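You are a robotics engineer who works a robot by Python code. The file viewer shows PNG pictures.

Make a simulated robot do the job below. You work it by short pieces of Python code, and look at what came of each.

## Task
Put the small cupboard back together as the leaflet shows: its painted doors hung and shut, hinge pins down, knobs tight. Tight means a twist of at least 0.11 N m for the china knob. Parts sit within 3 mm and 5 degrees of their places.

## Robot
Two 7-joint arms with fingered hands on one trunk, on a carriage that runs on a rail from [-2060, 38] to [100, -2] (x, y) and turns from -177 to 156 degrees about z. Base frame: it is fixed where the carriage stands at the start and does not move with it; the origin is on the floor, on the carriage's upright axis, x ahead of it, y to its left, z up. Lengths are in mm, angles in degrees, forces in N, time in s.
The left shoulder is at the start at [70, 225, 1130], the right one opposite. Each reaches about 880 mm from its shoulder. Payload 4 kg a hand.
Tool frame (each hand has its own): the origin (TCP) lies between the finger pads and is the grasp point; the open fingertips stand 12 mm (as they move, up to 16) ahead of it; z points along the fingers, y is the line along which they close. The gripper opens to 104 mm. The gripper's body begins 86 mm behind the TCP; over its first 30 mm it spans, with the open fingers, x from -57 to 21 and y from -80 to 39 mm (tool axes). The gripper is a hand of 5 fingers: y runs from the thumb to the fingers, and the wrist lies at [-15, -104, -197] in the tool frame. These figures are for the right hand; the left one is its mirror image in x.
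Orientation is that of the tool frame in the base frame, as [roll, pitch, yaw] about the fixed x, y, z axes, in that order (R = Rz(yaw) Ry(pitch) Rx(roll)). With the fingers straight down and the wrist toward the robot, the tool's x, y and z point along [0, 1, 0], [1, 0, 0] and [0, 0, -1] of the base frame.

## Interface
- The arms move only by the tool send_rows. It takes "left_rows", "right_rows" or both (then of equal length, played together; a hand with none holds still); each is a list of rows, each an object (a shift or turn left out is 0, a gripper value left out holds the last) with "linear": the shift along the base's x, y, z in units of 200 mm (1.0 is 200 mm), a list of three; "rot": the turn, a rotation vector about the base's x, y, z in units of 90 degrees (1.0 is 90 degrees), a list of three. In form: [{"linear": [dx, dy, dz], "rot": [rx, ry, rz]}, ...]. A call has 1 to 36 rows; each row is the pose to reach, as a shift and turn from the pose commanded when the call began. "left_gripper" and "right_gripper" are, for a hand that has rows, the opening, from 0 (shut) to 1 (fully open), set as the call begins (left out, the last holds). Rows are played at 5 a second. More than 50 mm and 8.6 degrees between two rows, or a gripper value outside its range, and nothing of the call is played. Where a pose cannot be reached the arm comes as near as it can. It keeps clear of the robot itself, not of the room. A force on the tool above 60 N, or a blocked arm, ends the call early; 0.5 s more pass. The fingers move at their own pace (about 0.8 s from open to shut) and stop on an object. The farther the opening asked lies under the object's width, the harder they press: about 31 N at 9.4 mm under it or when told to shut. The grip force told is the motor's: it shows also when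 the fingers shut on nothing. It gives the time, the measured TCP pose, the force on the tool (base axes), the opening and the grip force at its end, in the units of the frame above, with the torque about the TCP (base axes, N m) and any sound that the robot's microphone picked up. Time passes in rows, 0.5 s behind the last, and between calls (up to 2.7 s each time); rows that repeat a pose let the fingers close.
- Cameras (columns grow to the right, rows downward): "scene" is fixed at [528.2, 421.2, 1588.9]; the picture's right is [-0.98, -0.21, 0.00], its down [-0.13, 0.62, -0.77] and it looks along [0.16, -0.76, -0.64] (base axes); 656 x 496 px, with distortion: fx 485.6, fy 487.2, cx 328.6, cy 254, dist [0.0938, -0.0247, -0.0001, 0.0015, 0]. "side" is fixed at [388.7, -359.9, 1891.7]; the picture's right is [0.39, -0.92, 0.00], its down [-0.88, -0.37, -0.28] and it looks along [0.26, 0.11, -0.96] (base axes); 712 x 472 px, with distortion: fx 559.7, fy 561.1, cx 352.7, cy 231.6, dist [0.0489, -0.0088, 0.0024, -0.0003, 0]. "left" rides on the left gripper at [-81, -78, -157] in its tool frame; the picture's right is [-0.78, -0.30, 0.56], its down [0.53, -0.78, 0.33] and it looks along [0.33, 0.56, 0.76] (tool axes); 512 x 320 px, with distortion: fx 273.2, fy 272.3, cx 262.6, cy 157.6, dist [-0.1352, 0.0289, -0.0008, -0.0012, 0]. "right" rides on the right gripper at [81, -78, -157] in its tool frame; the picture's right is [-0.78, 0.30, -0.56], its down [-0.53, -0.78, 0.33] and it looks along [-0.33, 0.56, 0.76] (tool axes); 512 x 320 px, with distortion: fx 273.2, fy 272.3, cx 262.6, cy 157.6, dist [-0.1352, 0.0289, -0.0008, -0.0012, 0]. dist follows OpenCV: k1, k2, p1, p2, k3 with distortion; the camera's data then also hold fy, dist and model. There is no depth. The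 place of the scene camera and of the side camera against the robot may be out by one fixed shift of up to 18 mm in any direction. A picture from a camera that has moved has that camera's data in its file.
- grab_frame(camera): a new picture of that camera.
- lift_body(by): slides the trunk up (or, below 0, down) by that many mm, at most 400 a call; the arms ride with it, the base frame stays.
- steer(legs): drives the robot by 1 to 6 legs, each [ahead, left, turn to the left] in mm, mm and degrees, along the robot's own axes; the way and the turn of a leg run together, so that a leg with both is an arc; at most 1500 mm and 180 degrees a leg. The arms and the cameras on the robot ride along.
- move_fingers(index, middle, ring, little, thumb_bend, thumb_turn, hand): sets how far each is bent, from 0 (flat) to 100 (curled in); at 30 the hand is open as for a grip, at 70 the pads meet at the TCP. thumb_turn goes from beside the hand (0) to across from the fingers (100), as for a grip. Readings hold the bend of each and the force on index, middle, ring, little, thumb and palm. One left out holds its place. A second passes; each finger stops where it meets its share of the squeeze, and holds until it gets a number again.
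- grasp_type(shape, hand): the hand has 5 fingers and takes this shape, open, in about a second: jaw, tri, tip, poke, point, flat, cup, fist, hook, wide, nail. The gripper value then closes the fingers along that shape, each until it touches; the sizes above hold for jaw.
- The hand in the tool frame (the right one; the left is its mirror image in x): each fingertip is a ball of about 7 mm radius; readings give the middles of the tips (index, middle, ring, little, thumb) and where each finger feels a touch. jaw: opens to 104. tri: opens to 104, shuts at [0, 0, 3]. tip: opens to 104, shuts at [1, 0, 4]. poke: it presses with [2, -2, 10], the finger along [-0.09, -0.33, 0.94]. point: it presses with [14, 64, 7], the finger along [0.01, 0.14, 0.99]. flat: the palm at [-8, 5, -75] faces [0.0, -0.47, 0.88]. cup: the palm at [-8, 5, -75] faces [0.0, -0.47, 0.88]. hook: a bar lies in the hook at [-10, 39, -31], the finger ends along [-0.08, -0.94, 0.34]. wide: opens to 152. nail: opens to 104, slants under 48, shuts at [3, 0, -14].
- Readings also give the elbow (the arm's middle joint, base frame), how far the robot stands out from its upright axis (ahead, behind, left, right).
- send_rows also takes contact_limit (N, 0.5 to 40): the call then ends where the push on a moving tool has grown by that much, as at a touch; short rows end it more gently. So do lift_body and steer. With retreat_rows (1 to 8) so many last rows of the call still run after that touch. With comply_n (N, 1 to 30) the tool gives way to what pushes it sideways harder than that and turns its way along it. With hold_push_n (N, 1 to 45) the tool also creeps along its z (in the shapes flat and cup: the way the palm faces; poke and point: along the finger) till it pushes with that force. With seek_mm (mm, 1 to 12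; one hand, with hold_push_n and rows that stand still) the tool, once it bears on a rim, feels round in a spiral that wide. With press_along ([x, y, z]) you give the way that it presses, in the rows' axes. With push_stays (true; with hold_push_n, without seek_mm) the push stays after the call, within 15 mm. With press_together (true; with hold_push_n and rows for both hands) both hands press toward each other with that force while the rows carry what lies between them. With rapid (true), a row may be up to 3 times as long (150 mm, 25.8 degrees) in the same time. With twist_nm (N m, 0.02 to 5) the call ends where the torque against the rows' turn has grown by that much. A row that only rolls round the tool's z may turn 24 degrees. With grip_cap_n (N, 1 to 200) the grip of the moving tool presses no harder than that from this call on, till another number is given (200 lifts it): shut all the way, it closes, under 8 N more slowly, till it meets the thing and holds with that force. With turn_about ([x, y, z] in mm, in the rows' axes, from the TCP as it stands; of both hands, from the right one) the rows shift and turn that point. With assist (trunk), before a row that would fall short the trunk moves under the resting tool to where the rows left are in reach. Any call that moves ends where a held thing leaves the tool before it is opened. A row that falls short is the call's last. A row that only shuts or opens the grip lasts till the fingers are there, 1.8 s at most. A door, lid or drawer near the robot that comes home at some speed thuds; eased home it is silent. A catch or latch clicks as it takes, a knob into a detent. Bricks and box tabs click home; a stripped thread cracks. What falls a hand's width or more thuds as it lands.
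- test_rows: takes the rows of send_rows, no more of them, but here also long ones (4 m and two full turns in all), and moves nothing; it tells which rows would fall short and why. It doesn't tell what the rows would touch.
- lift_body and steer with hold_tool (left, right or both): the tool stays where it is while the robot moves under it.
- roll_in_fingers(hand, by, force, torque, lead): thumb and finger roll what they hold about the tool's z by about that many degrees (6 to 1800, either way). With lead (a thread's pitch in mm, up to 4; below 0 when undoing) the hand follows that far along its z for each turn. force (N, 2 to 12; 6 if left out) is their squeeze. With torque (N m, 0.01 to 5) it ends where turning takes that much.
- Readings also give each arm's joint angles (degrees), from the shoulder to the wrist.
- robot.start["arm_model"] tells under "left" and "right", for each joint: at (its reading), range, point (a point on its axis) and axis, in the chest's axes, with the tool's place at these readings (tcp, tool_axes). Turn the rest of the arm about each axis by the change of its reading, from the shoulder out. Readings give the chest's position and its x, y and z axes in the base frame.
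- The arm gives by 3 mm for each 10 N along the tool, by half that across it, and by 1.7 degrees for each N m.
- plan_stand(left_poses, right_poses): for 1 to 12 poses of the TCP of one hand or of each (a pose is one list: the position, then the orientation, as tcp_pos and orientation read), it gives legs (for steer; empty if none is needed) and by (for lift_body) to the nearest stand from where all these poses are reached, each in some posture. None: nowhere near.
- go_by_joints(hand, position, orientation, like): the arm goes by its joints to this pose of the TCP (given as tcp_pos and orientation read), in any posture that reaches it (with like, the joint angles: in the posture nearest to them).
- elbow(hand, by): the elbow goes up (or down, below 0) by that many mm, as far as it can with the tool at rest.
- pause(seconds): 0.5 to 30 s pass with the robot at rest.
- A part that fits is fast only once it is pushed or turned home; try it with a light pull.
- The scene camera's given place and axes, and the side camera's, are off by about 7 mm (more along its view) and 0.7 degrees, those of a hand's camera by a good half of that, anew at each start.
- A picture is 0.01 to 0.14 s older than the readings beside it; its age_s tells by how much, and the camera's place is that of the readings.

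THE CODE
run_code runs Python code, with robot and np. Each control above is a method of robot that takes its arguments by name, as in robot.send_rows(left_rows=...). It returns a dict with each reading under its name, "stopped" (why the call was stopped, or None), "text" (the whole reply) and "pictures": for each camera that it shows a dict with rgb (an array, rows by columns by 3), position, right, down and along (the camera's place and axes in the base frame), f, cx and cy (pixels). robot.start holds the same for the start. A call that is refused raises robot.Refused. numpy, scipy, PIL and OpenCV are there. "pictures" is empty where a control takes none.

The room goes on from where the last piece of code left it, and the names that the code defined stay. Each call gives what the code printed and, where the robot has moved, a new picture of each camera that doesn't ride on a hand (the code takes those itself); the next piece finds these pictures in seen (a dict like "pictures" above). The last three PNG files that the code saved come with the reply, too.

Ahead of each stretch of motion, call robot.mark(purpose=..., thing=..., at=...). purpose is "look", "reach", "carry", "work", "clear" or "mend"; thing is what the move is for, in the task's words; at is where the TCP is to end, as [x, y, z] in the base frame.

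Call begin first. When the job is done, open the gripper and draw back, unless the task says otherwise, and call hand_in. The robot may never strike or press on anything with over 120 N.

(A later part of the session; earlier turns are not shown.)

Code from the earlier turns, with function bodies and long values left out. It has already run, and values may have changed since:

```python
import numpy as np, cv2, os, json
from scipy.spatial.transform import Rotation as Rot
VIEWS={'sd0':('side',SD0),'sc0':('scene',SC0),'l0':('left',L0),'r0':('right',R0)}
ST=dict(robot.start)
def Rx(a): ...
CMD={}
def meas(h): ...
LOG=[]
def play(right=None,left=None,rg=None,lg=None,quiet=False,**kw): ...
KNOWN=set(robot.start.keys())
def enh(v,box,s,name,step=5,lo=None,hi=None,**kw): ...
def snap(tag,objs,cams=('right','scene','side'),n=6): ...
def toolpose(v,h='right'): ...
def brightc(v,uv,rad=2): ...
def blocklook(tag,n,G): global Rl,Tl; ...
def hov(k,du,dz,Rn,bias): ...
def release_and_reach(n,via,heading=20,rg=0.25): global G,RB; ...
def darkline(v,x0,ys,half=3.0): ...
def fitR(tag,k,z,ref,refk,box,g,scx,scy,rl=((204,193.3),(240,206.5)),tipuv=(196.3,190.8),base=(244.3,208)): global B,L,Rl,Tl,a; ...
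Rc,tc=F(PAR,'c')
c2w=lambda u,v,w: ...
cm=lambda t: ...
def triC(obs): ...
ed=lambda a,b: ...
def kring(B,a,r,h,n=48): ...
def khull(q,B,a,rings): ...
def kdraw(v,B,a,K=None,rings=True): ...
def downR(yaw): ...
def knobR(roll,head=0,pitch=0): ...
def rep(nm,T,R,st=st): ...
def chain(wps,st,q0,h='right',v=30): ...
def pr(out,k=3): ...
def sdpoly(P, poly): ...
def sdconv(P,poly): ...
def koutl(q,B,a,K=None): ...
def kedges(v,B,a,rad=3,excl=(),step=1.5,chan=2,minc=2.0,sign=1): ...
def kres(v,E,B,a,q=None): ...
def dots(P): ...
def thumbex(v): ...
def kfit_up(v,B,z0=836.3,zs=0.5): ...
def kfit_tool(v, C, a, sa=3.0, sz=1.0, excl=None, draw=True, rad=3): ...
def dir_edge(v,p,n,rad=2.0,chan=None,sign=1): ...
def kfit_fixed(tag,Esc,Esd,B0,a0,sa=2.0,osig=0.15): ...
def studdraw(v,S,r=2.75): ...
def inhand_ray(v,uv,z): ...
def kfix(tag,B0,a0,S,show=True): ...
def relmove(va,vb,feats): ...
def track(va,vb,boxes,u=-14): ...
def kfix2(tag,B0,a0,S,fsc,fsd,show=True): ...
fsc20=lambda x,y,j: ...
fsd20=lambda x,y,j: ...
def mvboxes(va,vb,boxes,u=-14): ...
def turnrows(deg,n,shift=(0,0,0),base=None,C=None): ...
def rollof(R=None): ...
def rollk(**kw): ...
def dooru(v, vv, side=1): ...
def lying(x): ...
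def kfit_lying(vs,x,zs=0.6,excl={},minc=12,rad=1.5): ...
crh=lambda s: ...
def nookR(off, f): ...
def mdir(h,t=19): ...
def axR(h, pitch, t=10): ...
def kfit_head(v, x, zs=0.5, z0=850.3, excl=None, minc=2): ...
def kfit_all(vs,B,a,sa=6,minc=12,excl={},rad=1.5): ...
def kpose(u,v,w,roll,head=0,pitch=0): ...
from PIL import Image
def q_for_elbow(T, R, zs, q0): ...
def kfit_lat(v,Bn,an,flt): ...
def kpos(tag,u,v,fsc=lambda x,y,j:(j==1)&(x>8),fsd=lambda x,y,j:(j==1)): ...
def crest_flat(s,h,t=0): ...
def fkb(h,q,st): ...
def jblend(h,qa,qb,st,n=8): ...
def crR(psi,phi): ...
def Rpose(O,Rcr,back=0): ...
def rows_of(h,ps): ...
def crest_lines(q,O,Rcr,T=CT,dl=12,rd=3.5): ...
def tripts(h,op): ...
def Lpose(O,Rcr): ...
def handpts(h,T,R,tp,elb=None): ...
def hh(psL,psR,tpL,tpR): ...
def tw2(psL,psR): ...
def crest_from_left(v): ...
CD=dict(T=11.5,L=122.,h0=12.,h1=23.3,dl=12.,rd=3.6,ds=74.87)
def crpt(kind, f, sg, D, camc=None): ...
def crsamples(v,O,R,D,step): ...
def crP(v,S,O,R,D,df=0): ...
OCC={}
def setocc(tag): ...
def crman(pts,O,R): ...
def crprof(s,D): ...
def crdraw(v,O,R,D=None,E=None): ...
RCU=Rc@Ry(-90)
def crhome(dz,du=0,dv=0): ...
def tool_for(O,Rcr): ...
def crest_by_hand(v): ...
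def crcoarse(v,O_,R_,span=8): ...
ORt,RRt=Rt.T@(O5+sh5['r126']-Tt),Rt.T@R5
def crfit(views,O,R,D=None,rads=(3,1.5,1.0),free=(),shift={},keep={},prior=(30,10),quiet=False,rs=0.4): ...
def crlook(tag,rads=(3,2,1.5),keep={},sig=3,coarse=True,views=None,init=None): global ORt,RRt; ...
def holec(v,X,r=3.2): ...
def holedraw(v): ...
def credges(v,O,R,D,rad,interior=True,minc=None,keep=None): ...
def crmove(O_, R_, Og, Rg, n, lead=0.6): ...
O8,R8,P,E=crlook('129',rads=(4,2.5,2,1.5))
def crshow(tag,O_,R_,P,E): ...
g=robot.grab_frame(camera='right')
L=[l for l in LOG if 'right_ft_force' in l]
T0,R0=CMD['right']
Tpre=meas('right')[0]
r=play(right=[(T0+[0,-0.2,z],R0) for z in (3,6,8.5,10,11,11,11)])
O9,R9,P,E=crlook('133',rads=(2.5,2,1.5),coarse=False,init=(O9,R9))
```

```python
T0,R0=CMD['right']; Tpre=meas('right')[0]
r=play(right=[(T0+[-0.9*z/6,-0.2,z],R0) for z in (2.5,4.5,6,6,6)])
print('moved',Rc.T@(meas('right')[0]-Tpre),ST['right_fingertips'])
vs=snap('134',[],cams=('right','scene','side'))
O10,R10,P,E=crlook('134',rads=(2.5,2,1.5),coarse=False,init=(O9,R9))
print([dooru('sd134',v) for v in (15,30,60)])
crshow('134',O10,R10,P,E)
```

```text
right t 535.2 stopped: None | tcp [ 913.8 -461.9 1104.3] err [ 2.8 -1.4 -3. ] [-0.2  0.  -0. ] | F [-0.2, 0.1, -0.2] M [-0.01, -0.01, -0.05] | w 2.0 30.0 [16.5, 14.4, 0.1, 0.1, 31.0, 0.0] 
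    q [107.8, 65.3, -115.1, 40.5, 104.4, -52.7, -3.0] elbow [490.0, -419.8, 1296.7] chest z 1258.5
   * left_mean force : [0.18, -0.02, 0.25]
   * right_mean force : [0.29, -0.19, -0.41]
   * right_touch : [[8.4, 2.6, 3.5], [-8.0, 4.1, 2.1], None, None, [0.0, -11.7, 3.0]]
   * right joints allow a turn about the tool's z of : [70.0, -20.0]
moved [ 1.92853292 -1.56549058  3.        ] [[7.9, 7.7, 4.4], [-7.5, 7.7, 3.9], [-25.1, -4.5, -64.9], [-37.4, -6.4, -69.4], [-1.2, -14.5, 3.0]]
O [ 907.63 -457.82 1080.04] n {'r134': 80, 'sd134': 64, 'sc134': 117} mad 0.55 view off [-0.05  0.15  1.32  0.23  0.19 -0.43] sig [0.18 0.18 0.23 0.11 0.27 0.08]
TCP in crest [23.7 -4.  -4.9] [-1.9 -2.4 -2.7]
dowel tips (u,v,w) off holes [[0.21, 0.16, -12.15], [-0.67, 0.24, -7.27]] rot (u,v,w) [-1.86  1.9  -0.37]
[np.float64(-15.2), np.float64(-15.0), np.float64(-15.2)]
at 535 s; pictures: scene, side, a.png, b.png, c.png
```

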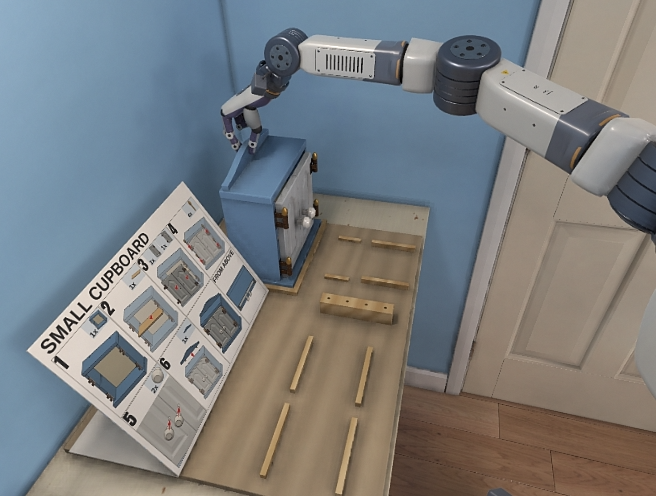

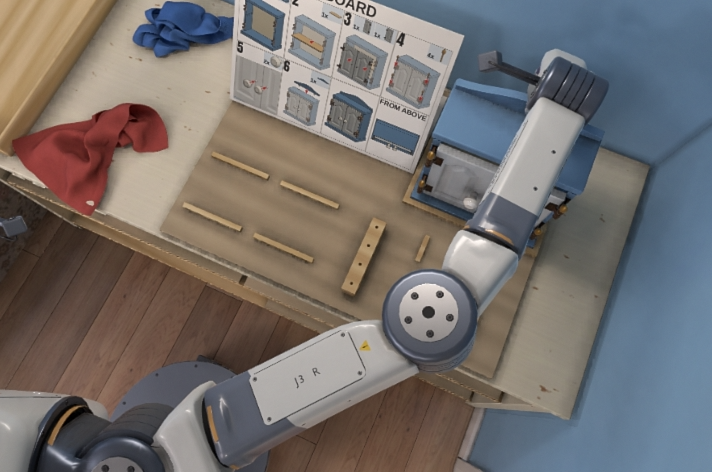

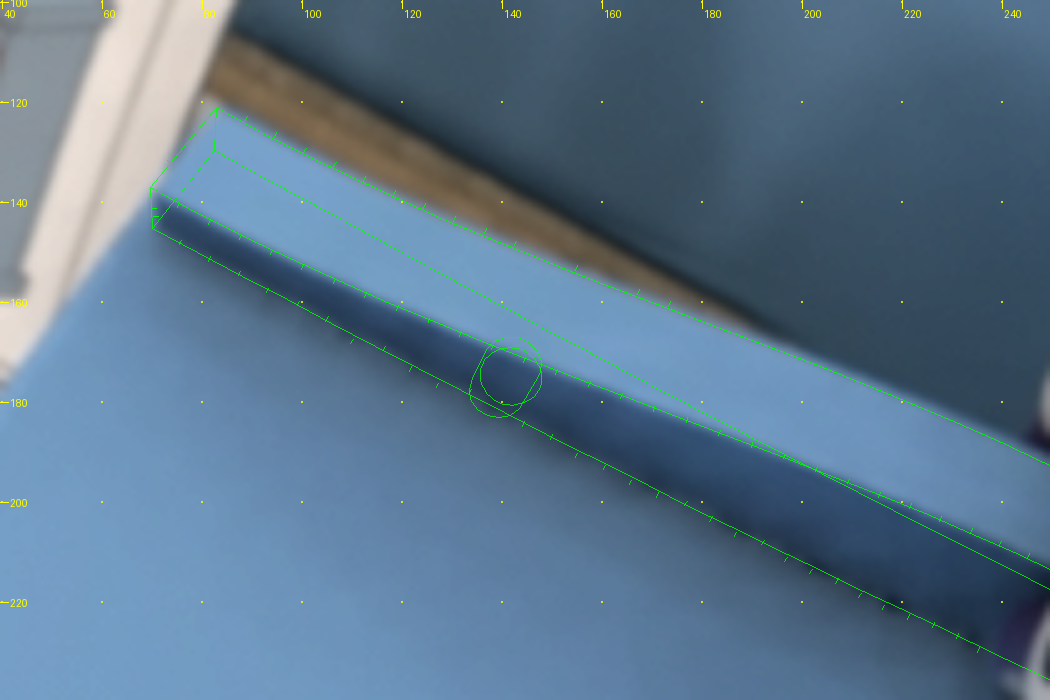

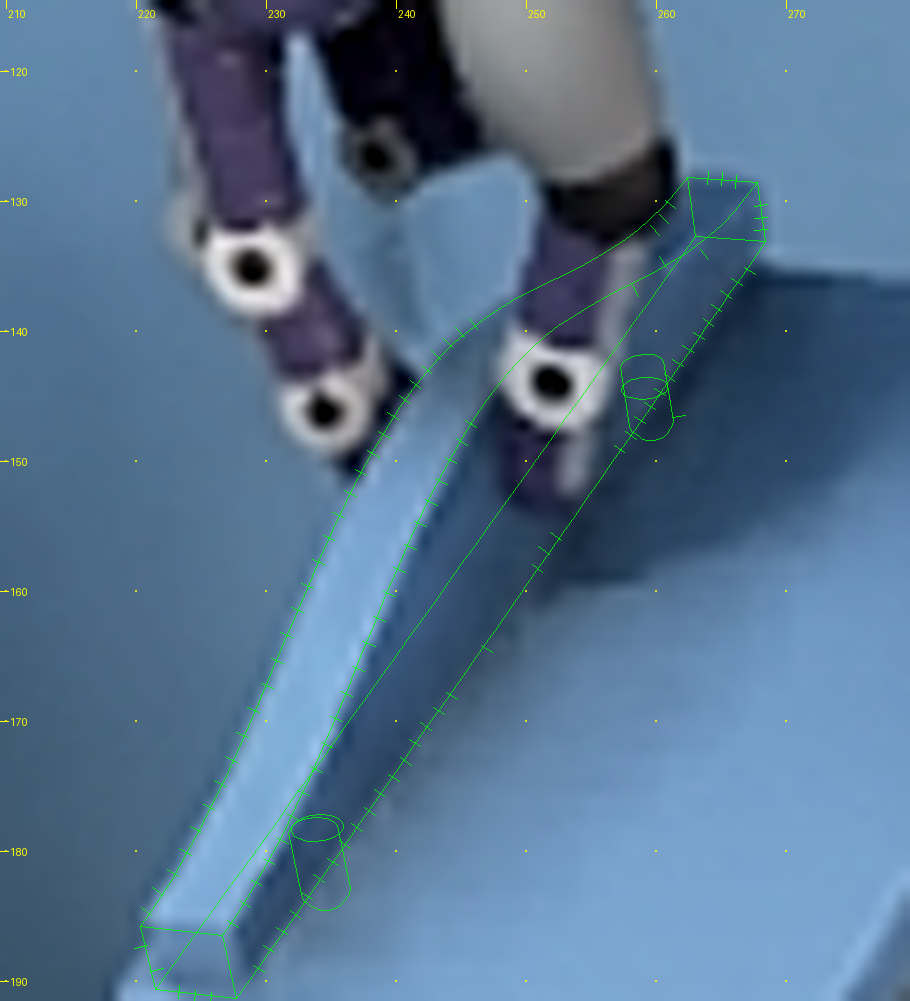

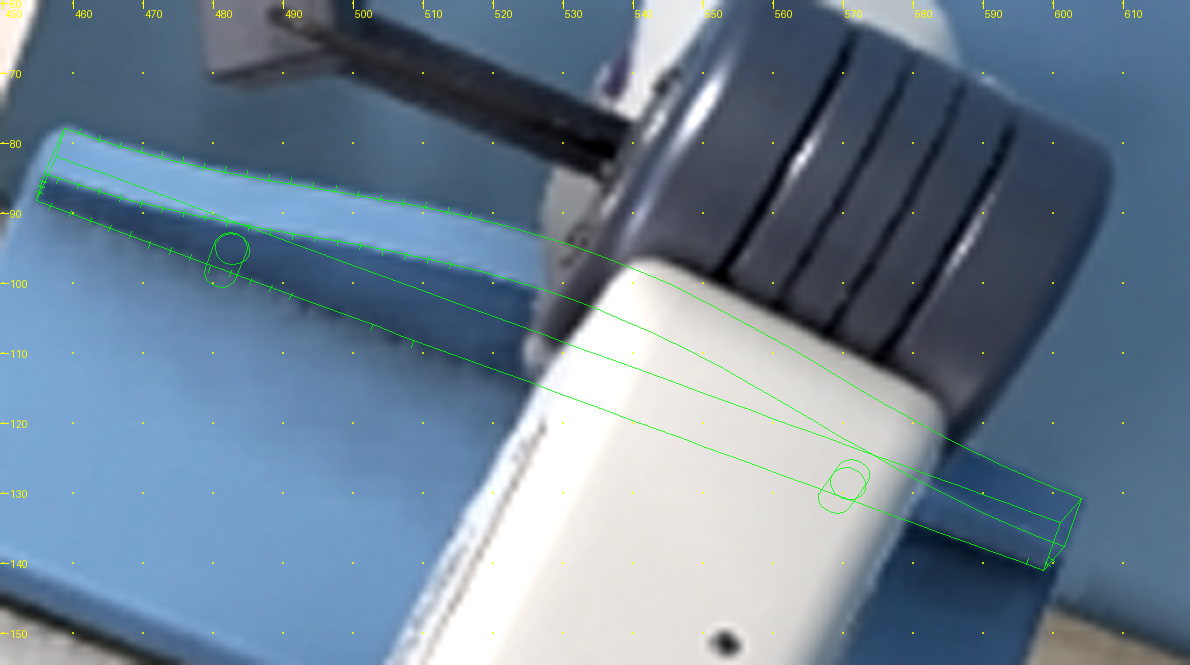

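```python
T0,R0=CMD['right']; Tpre=meas('right')[0]
robot.mark(purpose='work',thing='crest',at=(Tpre-[0,0,5]).round().tolist())
pa=np.array([0,-0.06,-1.]); pa/=np.linalg.norm(pa)
r=play(right=[(T0+[0,0,-min(z,3)],R0) for z in range(1,13)],hold_push_n=35,press_along=pa.tolist())
print('moved',Rc.T@(meas('right')[0]-Tpre),ST['right_fingertips'])
vs=snap('135',[],cams=('right','scene','side'))
O10,R10,P,E=crlook('135',rads=(2.5,2,1.5),coarse=False,init=(O9,R9))
print([dooru('sd135',v) for v in (15,30,60)])
im=np.concatenate([VIEWS['sc'+t][1]['rgb'][120:150,250:280] for t in ('131','132','133','134','135')],1); im2=np.concatenate([VIEWS['sc'+t][1]['rgb'][170:200,212:242] for t in ('131','132','133','134','135')],1)
Image.fromarray(np.concatenate([im,im2],0)).resize((1350,540),Image.BICUBIC).save('a.png')
```

```text
right t 538.0 stopped: None | tcp [ 913.2 -459.2 1095.3] err [ 2.2  1.3 -9. ] [ 0.1 -1.2 -0.1] | F [0.3, -2.0, 30.9] M [0.0, 0.16, -0.07] | w 2.7 29.9 [19.0, 18.5, 0.0, 0.0, 36.2, 0.0] 
    q [104.7, 65.5, -113.4, 40.0, 105.4, -50.1, -3.7] elbow [491.0, -419.6, 1292.1] chest z 1259.0
   * left_mean force : [-0.18, 0.03, -0.03]
   * right_mean force : [1.59, -4.12, 30.15]
   * right_touch : [[7.9, 2.7, 4.1], [-8.4, 3.5, 2.5], None, None, [-1.9, -10.7, 2.7]]
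   * right joints allow a turn about the tool's z of : [70.0, -20.0]
moved [-0.64857278  2.68874568 -9.        ] [[7.5, 6.2, 4.4], [-7.4, 7.0, 2.5], [-25.1, -4.5, -64.9], [-37.4, -6.4, -69.4], [-2.4, -15.3, 3.2]]
O [ 907.87 -457.29 1077.49] n {'r135': 100, 'sd135': 72, 'sc135': 116} mad 0.48 view off [-0.17  0.37  2.43  0.14  0.05 -0.03] sig [0.17 0.14 0.23 0.11 0.25 0.08]
TCP in crest [15.8 -2.7 -4.6] [-2.5 -1.7 -2. ]
dowel tips (u,v,w) off holes [[0.85, 0.95, -13.27], [-0.08, 0.97, -11.28]] rot (u,v,w) [-0.76  0.05 -0.36]
[np.float64(-15.0), np.float64(-15.1), np.float64(-15.2)]
at 538 s; pictures: scene, side, a.png
```

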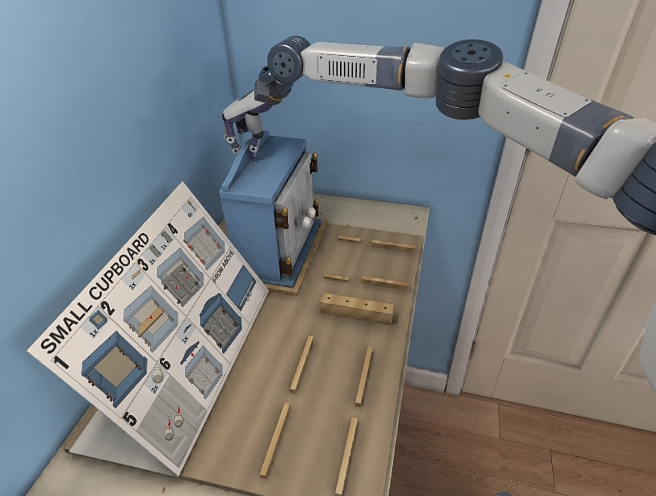

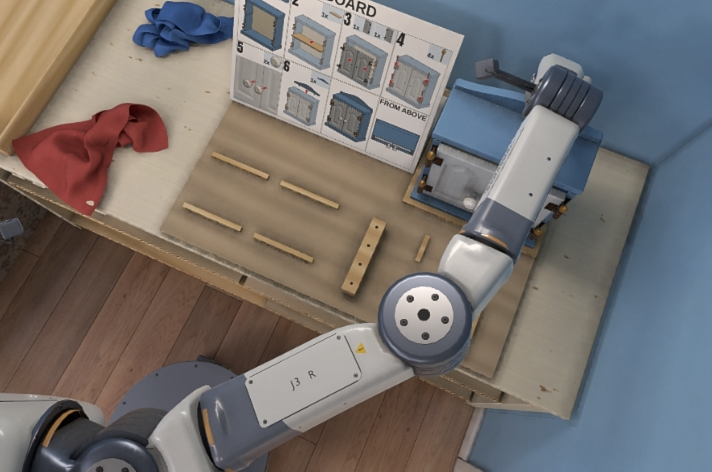

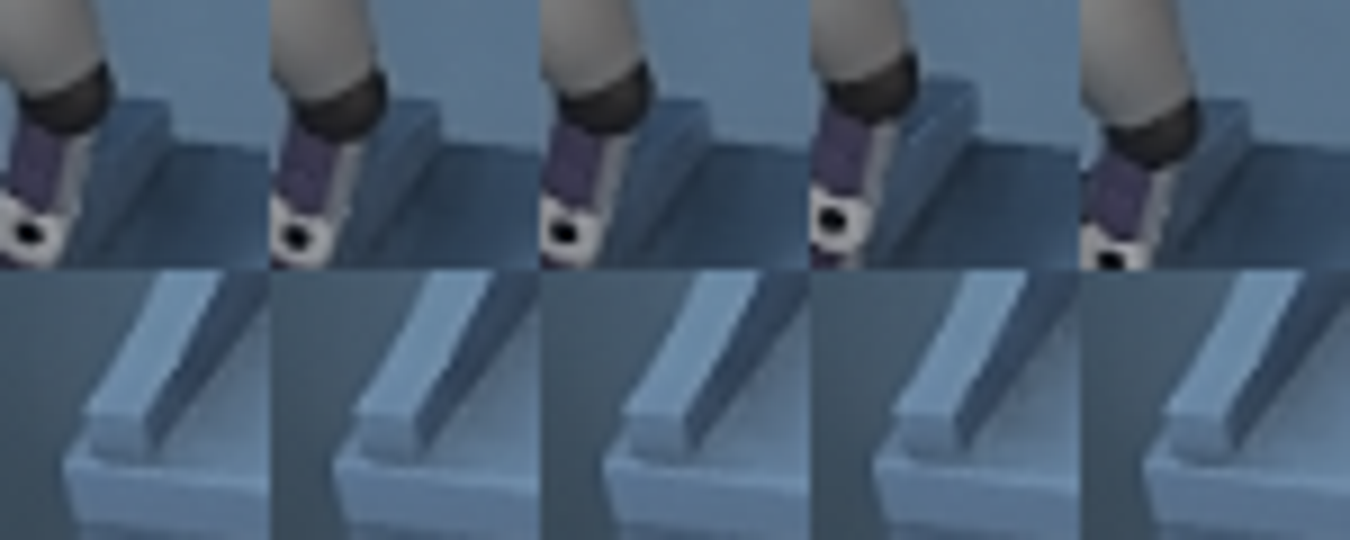

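```python
kt=lambda s,p: s[0] in (1,3) or (s[0]==2)
for t in ('129','130','131','132','133','134','135'):
    v='r'+t; init={'129':(O8,R8),'130':(crhome(10.5),Rx(-0.9)@RCU),'134':(crhome(3.2),Rx(-1.5)@RCU)}.get(t,(crhome(0.2,0,0.4),RCU))
    O_,R_,P_,E_=crfit([v,'sd'+t,'sc'+t],*init,CD,rads=(2,1.5,1.5),shift={v:4},keep={v:kt,'sd'+t:kt,'sc'+t:kt},quiet=True,prior=(30,1.0))
    print(t,[(Rc.T@(O_+R_@[0,s*CD['ds'],0]-crhome(0,0,s*CD['ds']))).round(2).tolist() for s in (1,-1)],np.degrees(Rot.from_matrix(Rc.T@R_@RCU.T@Rc).as_rotvec()).round(2))
def ecc(va,vb,b):
    import cv2
    A=VIEWS[va][1]['rgb'].astype(np.float32).mean(2)[b[1]:b[3],b[0]:b[2]]; B=VIEWS[vb][1]['rgb'].astype(np.float32).mean(2)[b[1]:b[3],b[0]:b[2]]
    W=np.eye(2,3,dtype=np.float32); cc,W=cv2.findTransformECC(A,B,W,cv2.MOTION_TRANSLATION,(3,100,1e-6),None,1); return W[:,2].round(2).tolist()
for t in ('132','133','134','135'):
    print(t,'left end',ecc('sc131','sc'+t,(217,174,233,188)),ecc('sd131','sd'+t,(457,74,475,90)),'right end',ecc('sc131','sc'+t,(263,126,273,134)),'cupboard',ecc('sc131','sc'+t,(262,190,282,206)),ecc('sd131','sd'+t,(428,122,446,142)))
enh('sc135',(212,172,246,200),30,'a.png',lo=40,hi=190)
```

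```text
129 [[-0.19, -0.73, 15.11], [-0.15, -0.73, 15.25]] [-0.05 -0.87  0.02]
130 [[0.55, -0.24, 9.25], [0.41, -0.22, 11.76]] [-0.96 -0.03 -0.05]
131 [[-0.18, 0.43, 1.19], [0.04, 0.43, 0.63]] [ 0.21 -0.5   0.09]
132 [[-0.28, 0.54, 1.27], [-0.12, 0.54, 0.77]] [ 0.2  -0.51  0.06]
133 [[-0.06, 0.56, 1.19], [0.22, 0.56, 0.78]] [ 0.16 -0.39  0.11]
134 [[0.07, 0.09, 2.23], [0.54, 0.14, 5.88]] [-1.4  -0.37  0.18]
135 [[-0.51, 1.09, 1.47], [-0.28, 1.09, 1.07]] [ 0.15 -0.67  0.09]
132 left end [0.009999999776482582, 0.019999999552965164] [-0.3400000035762787, -0.10999999940395355] right end [-0.3100000023841858, -0.009999999776482582] cupboard [-0.019999999552965164, 0.0] [-0.009999999776482582, 0.05000000074505806]
133 left end [-0.10999999940395355, -0.07999999821186066] [0.3499999940395355, 0.05999999865889549] right end [-2.0199999809265137, 0.23000000417232513] cupboard [-0.07999999821186066, 0.009999999776482582] [-0.019999999552965164, 0.009999999776482582]
134 left end [-0.07999999821186066, -0.27000001072883606] [0.4699999988079071, -0.09000000357627869] right end [-1.2999999523162842, -1.5199999809265137] cupboard [-0.0, -0.029999999329447746] [-0.0, -0.0]
135 left end [-0.07000000029802322, 0.10999999940395355] [-0.10000000149011612, 0.029999999329447746] right end [-0.9800000190734863, 1.25] cupboard [0.05000000074505806, 0.03999999910593033] [-0.03999999910593033, -0.09000000357627869]
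at 538 s; pictures: a.png
```

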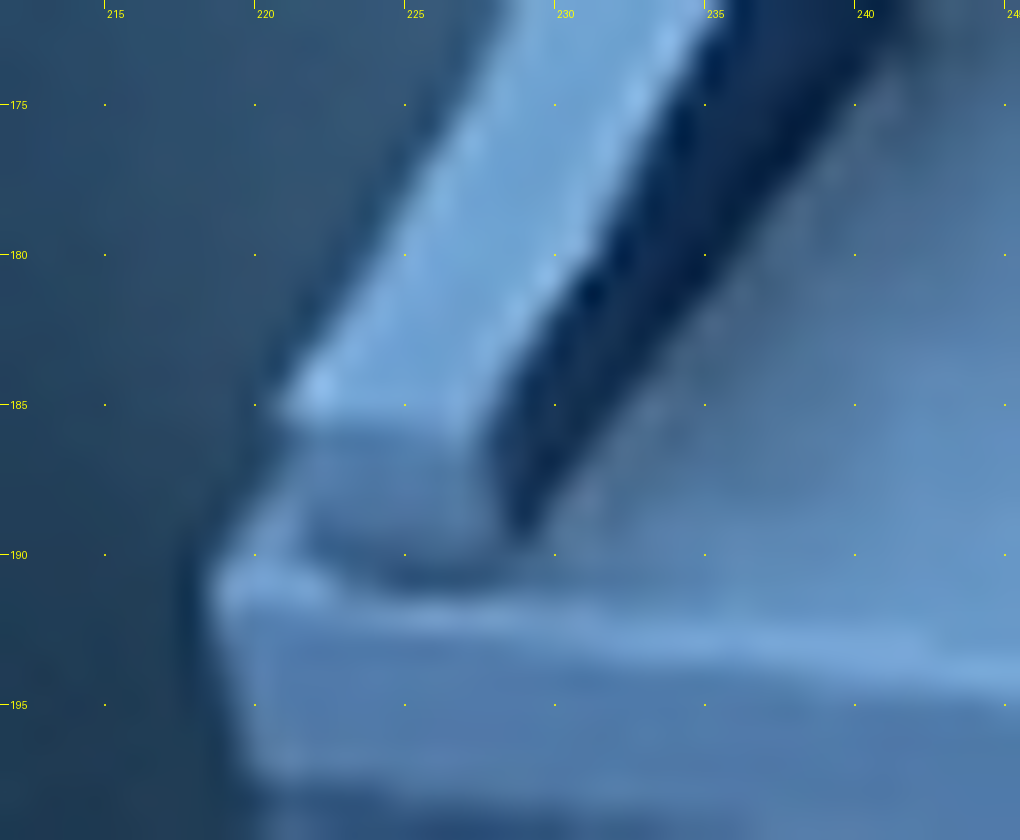

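```python
T0,R0=CMD['right']; Tpre=meas('right')[0]
robot.mark(purpose='work',thing='crest',at=(Tpre+[0,0,3]).round().tolist())
r=play(right=[(T0+[0,0.6*z/25,z],R0) for z in (5,11,16,20,22.5,24,24,24)])
print('moved',Rc.T@(meas('right')[0]-Tpre),ST['right_fingertips'])
def crtop(t,init,draw=False):
    global ORt,RRt
    v='r'+t
    if t not in OCC: setocc(t)
    O_,R_,P_,E_=crfit([v,'sd'+t,'sc'+t],*init,CD,rads=(3,2,1.5,1.5),shift={v:4},keep={v:kt,'sd'+t:kt,'sc'+t:kt},quiet=True,prior=(30,1.5))
    print(t,'crest underside over holes',[(Rc.T@(O_+R_@[0,s*CD['ds'],0]-crhome(0,0,s*CD['ds']))).round(2).tolist() for s in (1,-1)],np.degrees(Rot.from_matrix(Rc.T@R_@RCU.T@Rc).as_rotvec()).round(2))
    Tt,Rt=toolpose(v); ORt,RRt=Rt.T@(P_[v][0]-Tt),Rt.T@P_[v][1]
    if draw: crshow(t,O_,R_,P_,E_)
    return O_,R_
vs=snap('136',[],cams=('right','scene','side'))
O11,R11=crtop('136',(crhome(1.5,0,0.4),RCU))
def strip(tags):
    im=np.concatenate([VIEWS['sc'+t][1]['rgb'][118:148,250:280] for t in tags],1); im2=np.concatenate([VIEWS['sc'+t][1]['rgb'][168:198,212:242] for t in tags],1)
    Image.fromarray(np.concatenate([im,im2],0)).resize((330*len(tags),660),Image.BICUBIC).save('a.png')
strip(('133','135','136'))
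```

```text
right t 539.7 stopped: None | tcp [ 912.8 -461.3 1096.9] err [ -0.4  -2.7 -22.4] [-0.3  1.5  0.2] | F [-1.8, 2.5, -1.0] M [-0.01, -0.03, -0.05] | w 2.1 30.1 [16.2, 14.0, 0.0, 0.0, 31.0, 0.1] 
    q [105.7, 65.4, -113.1, 40.2, 103.9, -52.2, -3.3] elbow [492.1, -416.5, 1296.1] chest z 1259.0
   * left_mean force : [-0.09, 0.26, -0.11]
   * right_mean force : [-0.42, 2.47, -0.48]
   * right_touch : [[8.7, 2.5, 4.2], [-8.5, 2.5, 3.3], None, None, [-1.2, -11.1, 2.4]]
   * right joints allow a turn about the tool's z of : [70.0, -20.0]
moved [-0.36208036 -2.1068692   1.6       ] [[7.5, 6.2, 4.4], [-7.2, 7.2, 2.9], [-25.1, -4.5, -64.9], [-37.4, -6.4, -69.4], [-0.7, -14.8, 3.3]]
136 crest underside over holes [[0.19, 0.46, 1.08], [0.0, 0.46, 0.96]] [ 0.05  0.87 -0.07]
at 540 s; pictures: scene, side, a.png
```

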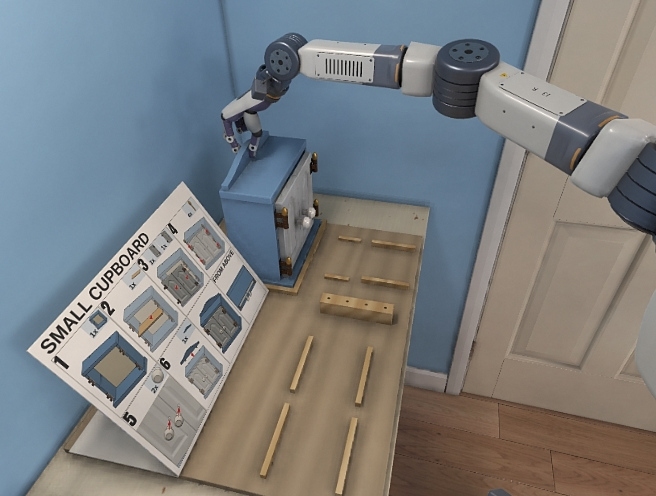

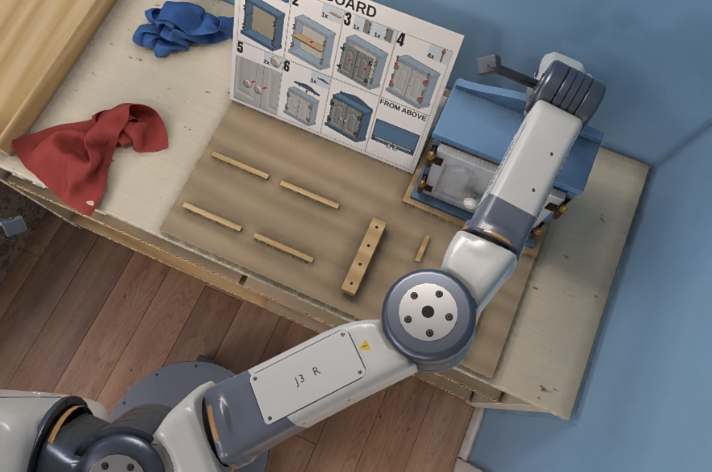

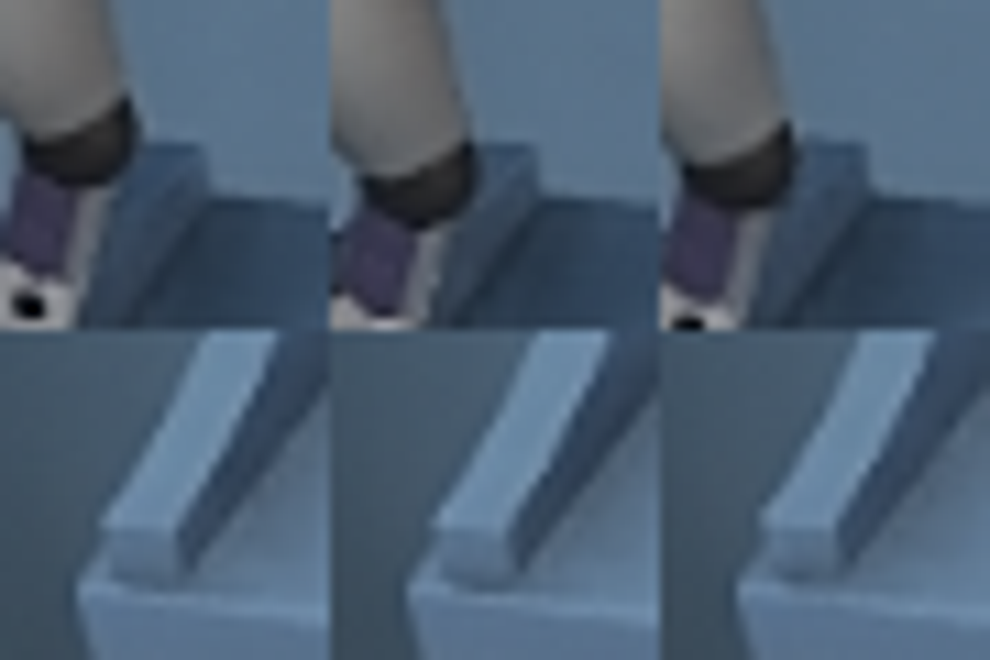

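```python
T0,R0=CMD['right']; Tpre=meas('right')[0]
r=play(right=[(T0+[0,0.6*z/3,z],R0) for z in (1.5,3,3,3)])
print('moved',Rc.T@(meas('right')[0]-Tpre),ST['right_fingertips'])
vs=snap('137',[],cams=('right','scene','side'))
O11,R11=crtop('137',(crhome(2.5,0,0.4),RCU)); strip(('135','136','137'))
```

```text
right t 540.6 stopped: None | tcp [ 913.7 -461.8 1100.2] err [ 0.9 -1.1  0.3] [0. 0. 0.] | F [-1.1, 0.5, -0.5] M [-0.01, 0.03, -0.05] | w 2.1 30.1 [16.2, 13.3, 0.0, 0.0, 31.2, 0.0] 
    q [105.9, 65.2, -112.9, 39.8, 103.8, -52.6, -3.4] elbow [491.9, -418.1, 1292.1] chest z 1259.1
   * left_mean force : [-0.03, 0.31, 0.21]
   * right_mean force : [-1.3, 1.4, -0.91]
   * right_touch : [[7.8, 3.1, 3.3], [-7.4, 2.7, 3.2], None, None, [-1.0, -11.3, 2.6]]
   * right joints allow a turn about the tool's z of : [70.0, -20.0]
moved [ 0.90886678 -0.48369534  3.3       ] [[7.5, 6.2, 4.4], [-7.2, 7.2, 2.9], [-25.1, -4.5, -64.9], [-37.4, -6.4, -69.4], [-0.7, -14.8, 3.3]]
137 crest underside over holes [[0.76, 0.0, 5.34], [0.47, 0.03, 2.31]] [ 1.16  1.61 -0.1 ]
at 541 s; pictures: scene, side, a.png
```

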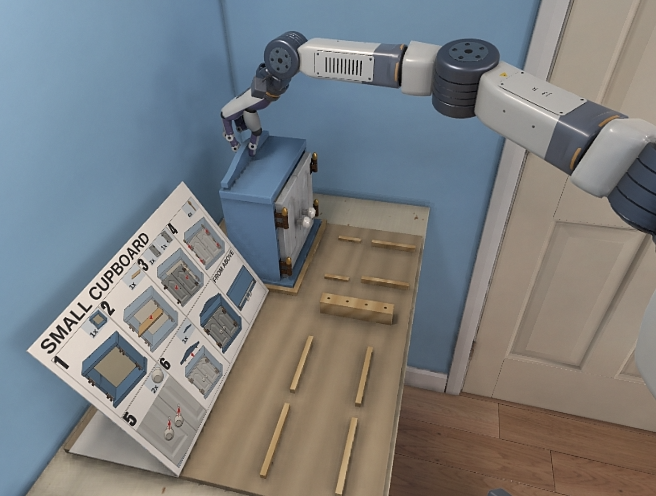

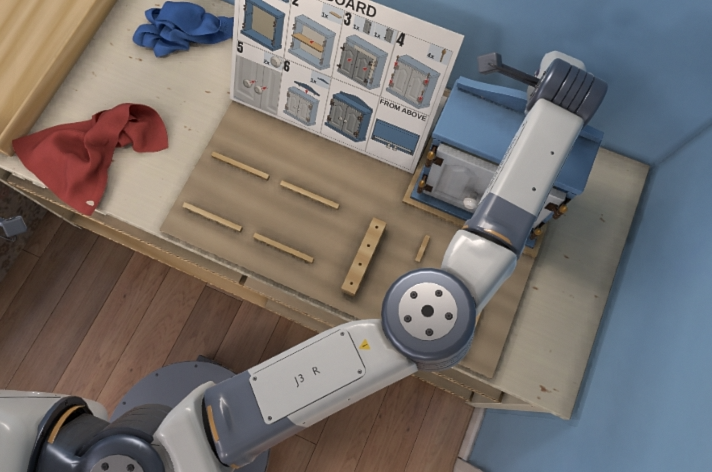

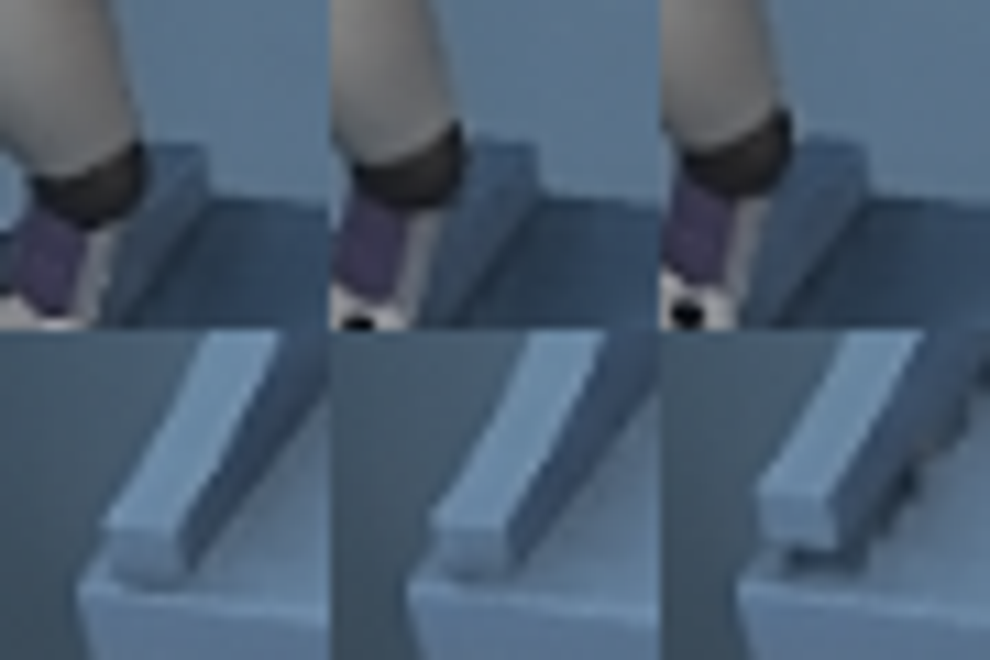

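```python
T0,R0=CMD['right']
ps=[(T0+[-0.4*min(1,z/6),0.3*min(1,z/6),z],R0) for z in (2.5,7,12,16,18)]
robot.mark(purpose='mend',thing='crest',at=ps[-1][0].round().tolist())
r=play(right=ps)
print(ST['right_fingertips'])
vs=snap('138',[],cams=('right','scene','side'))
O12,R12,P,E=crlook('138',rads=(4,2.5,2,1.5)); crshow('138',O12,R12,P,E)
_=crtop('138',(O12,R12))
```

```text
right t 542.7 stopped: None | tcp [ 912.1 -462.  1117.8] err [-0.3 -1.6 -0.1] [-0.  -0.1  0.1] | F [0.9, 0.2, -0.9] M [0.0, -0.02, 0.01] | w 2.2 30.0 [16.2, 14.1, 0.0, 0.1, 30.3, 0.0] 
    q [107.8, 65.0, -112.3, 39.6, 102.4, -54.8, -3.4] elbow [490.4, -414.8, 1299.5] chest z 1258.5
   * right_touch : [[7.9, 2.7, 4.3], [-8.9, 3.8, 3.1], None, None, [-1.8, -11.6, 3.3]]
   * right joints allow a turn about the tool's z of : [70.0, -20.0]
[[7.5, 6.2, 4.4], [-8.2, 8.1, 3.2], [-25.1, -4.5, -64.9], [-37.4, -6.4, -69.4], [-2.4, -15.4, 2.8]]
coarse (np.float64(-1.5), np.float64(1.0), -1.5)
O [ 907.24 -459.54 1099.39] n {'r138': 104, 'sd138': 78, 'sc138': 124} mad 0.39 view off [-0.11 -0.04  1.86  0.07 -0.    0.04] sig [0.16 0.17 0.21 0.1  0.24 0.07]
TCP in crest [16.5 -1.5 -4.6] [-3.6 -2.7  0.1]
dowel tips (u,v,w) off holes [[-1.94, -0.95, 11.02], [0.53, -0.9, 8.27]] rot (u,v,w) [1.03 2.45 0.97]
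138 crest underside over holes [[-0.83, -1.47, 22.79], [1.75, -1.42, 20.11]] [1.02 1.37 1.  ]
at 543 s; pictures: scene, side, a.png, b.png, c.png
```

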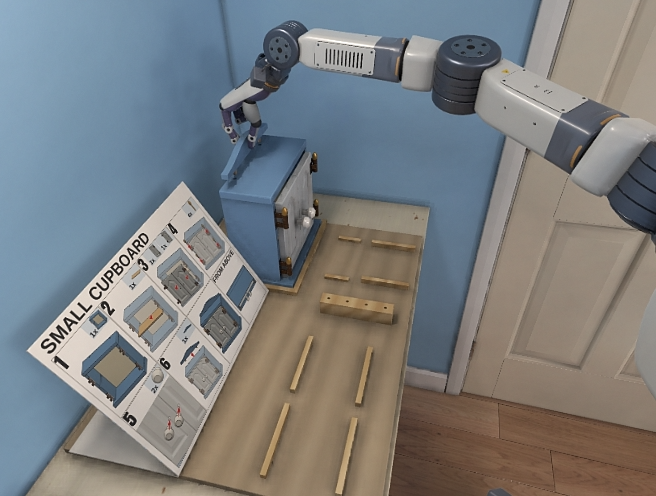

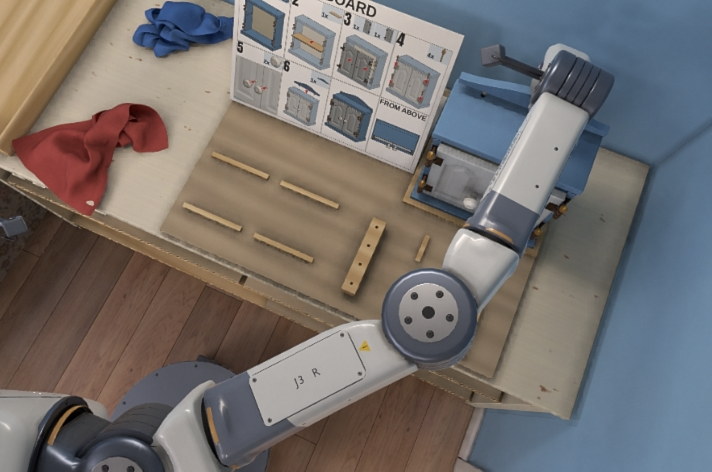

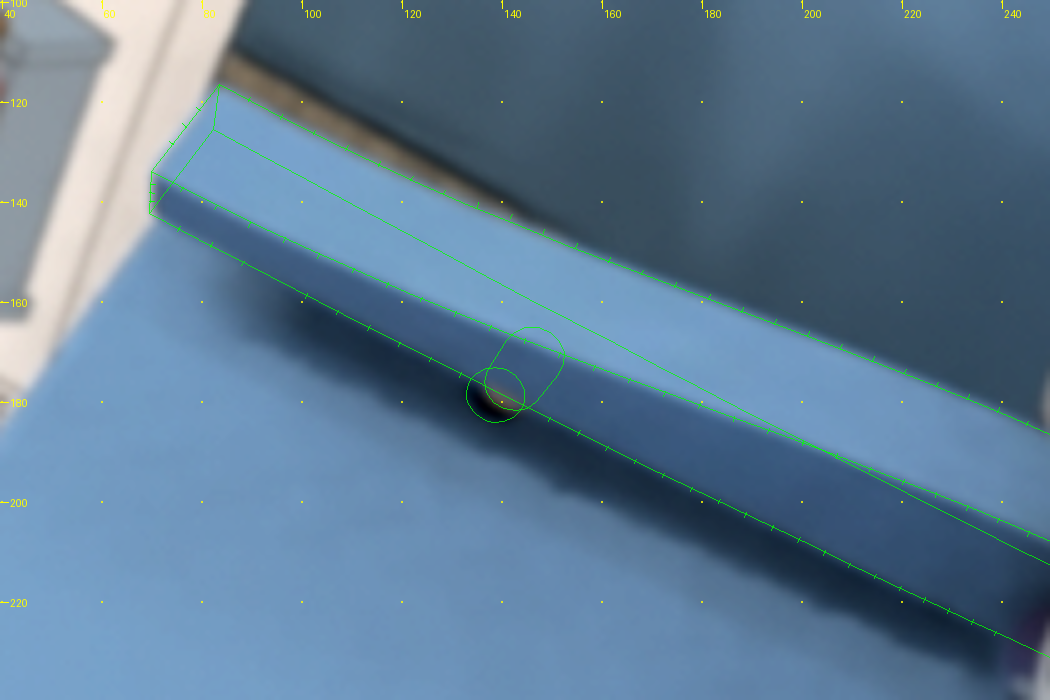

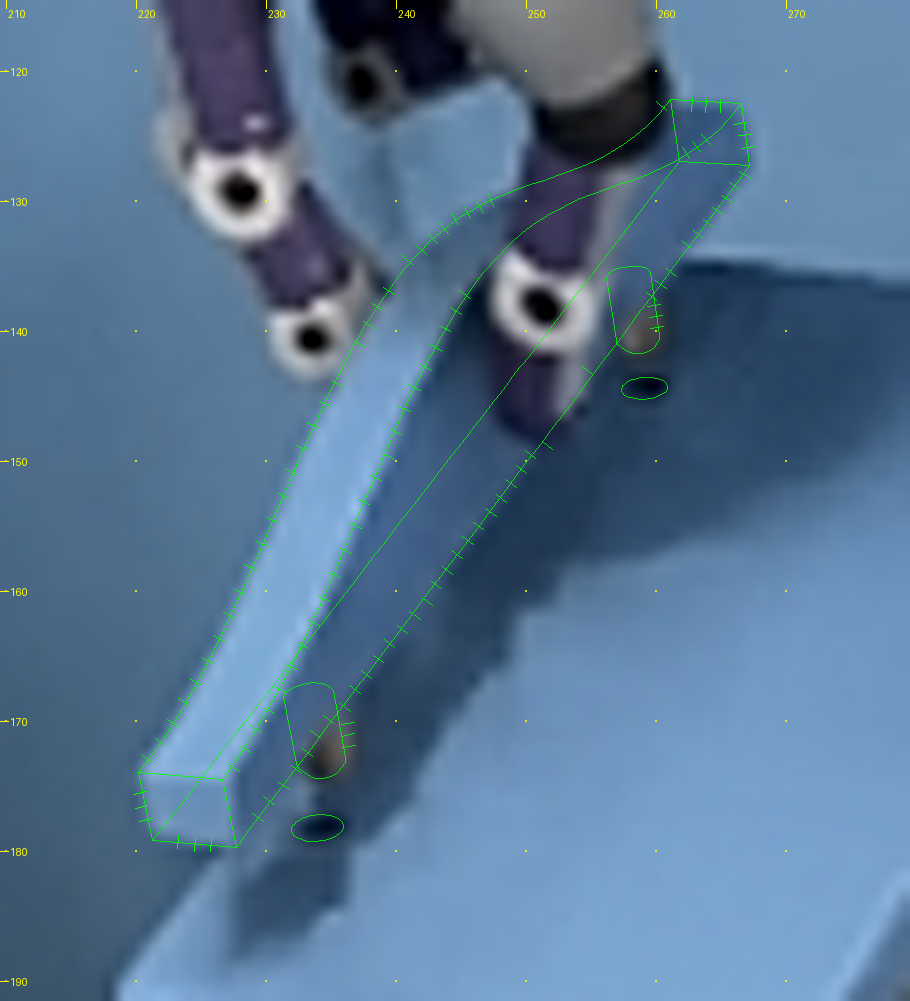

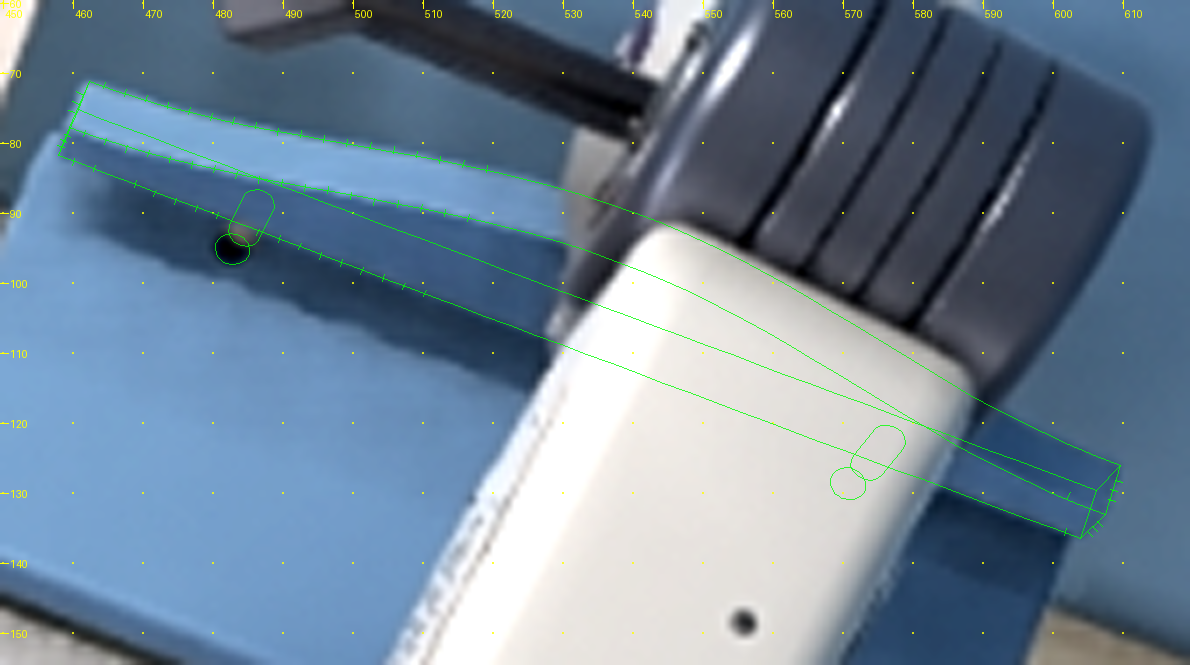

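```python
Tt,Rt=toolpose('r138'); R12m=Rc@Rot.from_rotvec(np.radians([1.03,2.1,0.98])).as_matrix()@Rc.T@RCU
ORt,RRt=Rt.T@(P['r138'][0]-Tt),Rt.T@P['r138'][1]
ps=crmove(O12,R12m,crhome(13+3,0,0.3),RCU,4,lead=0.8)
robot.mark(purpose='mend',thing='crest',at=ps[-1][0].round().tolist())
r=play(right=ps)
print(ST['right_fingertips'])
vs=snap('139',[],cams=('right','scene','side'))
O13,R13,P,E=crlook('139',rads=(4,2.5,2,1.5)); crshow('139',O13,R13,P,E)
_=crtop('139',(O13,R13))
```

```text
right t 543.9 stopped: None | tcp [ 910.6 -459.3 1111.5] err [-1.4 -0.6 -1. ] [ 0.2 -0.1  0.1] | F [-0.5, 0.2, -1.3] M [0.01, 0.04, 0.05] | w 1.8 30.2 [14.7, 15.8, 0.0, 0.1, 30.5, 0.0] 
    q [109.0, 67.9, -113.7, 46.3, 97.8, -51.3, 2.4] elbow [479.5, -430.8, 1295.4] chest z 1258.5
   * right_touch : [[7.6, 1.0, 3.5], [-8.2, 4.0, 3.3], None, None, [-2.2, -10.6, 2.8]]
   * right joints allow a turn about the tool's z of : [80.0, -20.0]
[[7.5, 6.2, 4.4], [-7.3, 8.0, 3.1], [-25.1, -4.5, -64.9], [-37.4, -6.4, -69.4], [-2.4, -15.4, 2.8]]
coarse (np.float64(1.5), np.float64(0.0), 0)
O [ 906.02 -457.35 1093.16] n {'r139': 104, 'sd139': 72, 'sc139': 121} mad 0.37 view off [-0.2   0.48  2.09  0.09  0.05  0.03] sig [0.15 0.17 0.2  0.09 0.23 0.07]
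TCP in crest [16.1 -1.8 -4.8] [-5.1 -2.6  0.2]
dowel tips (u,v,w) off holes [[-3.5, 1.06, 3.73], [0.47, 1.11, 3.06]] rot (u,v,w) [0.25 0.3  1.52]
139 crest underside over holes [[-3.19, 0.9, 15.93], [1.02, 0.96, 15.28]] [ 0.26 -0.64  1.61]
at 544 s; pictures: scene, side, a.png, b.png, c.png
```

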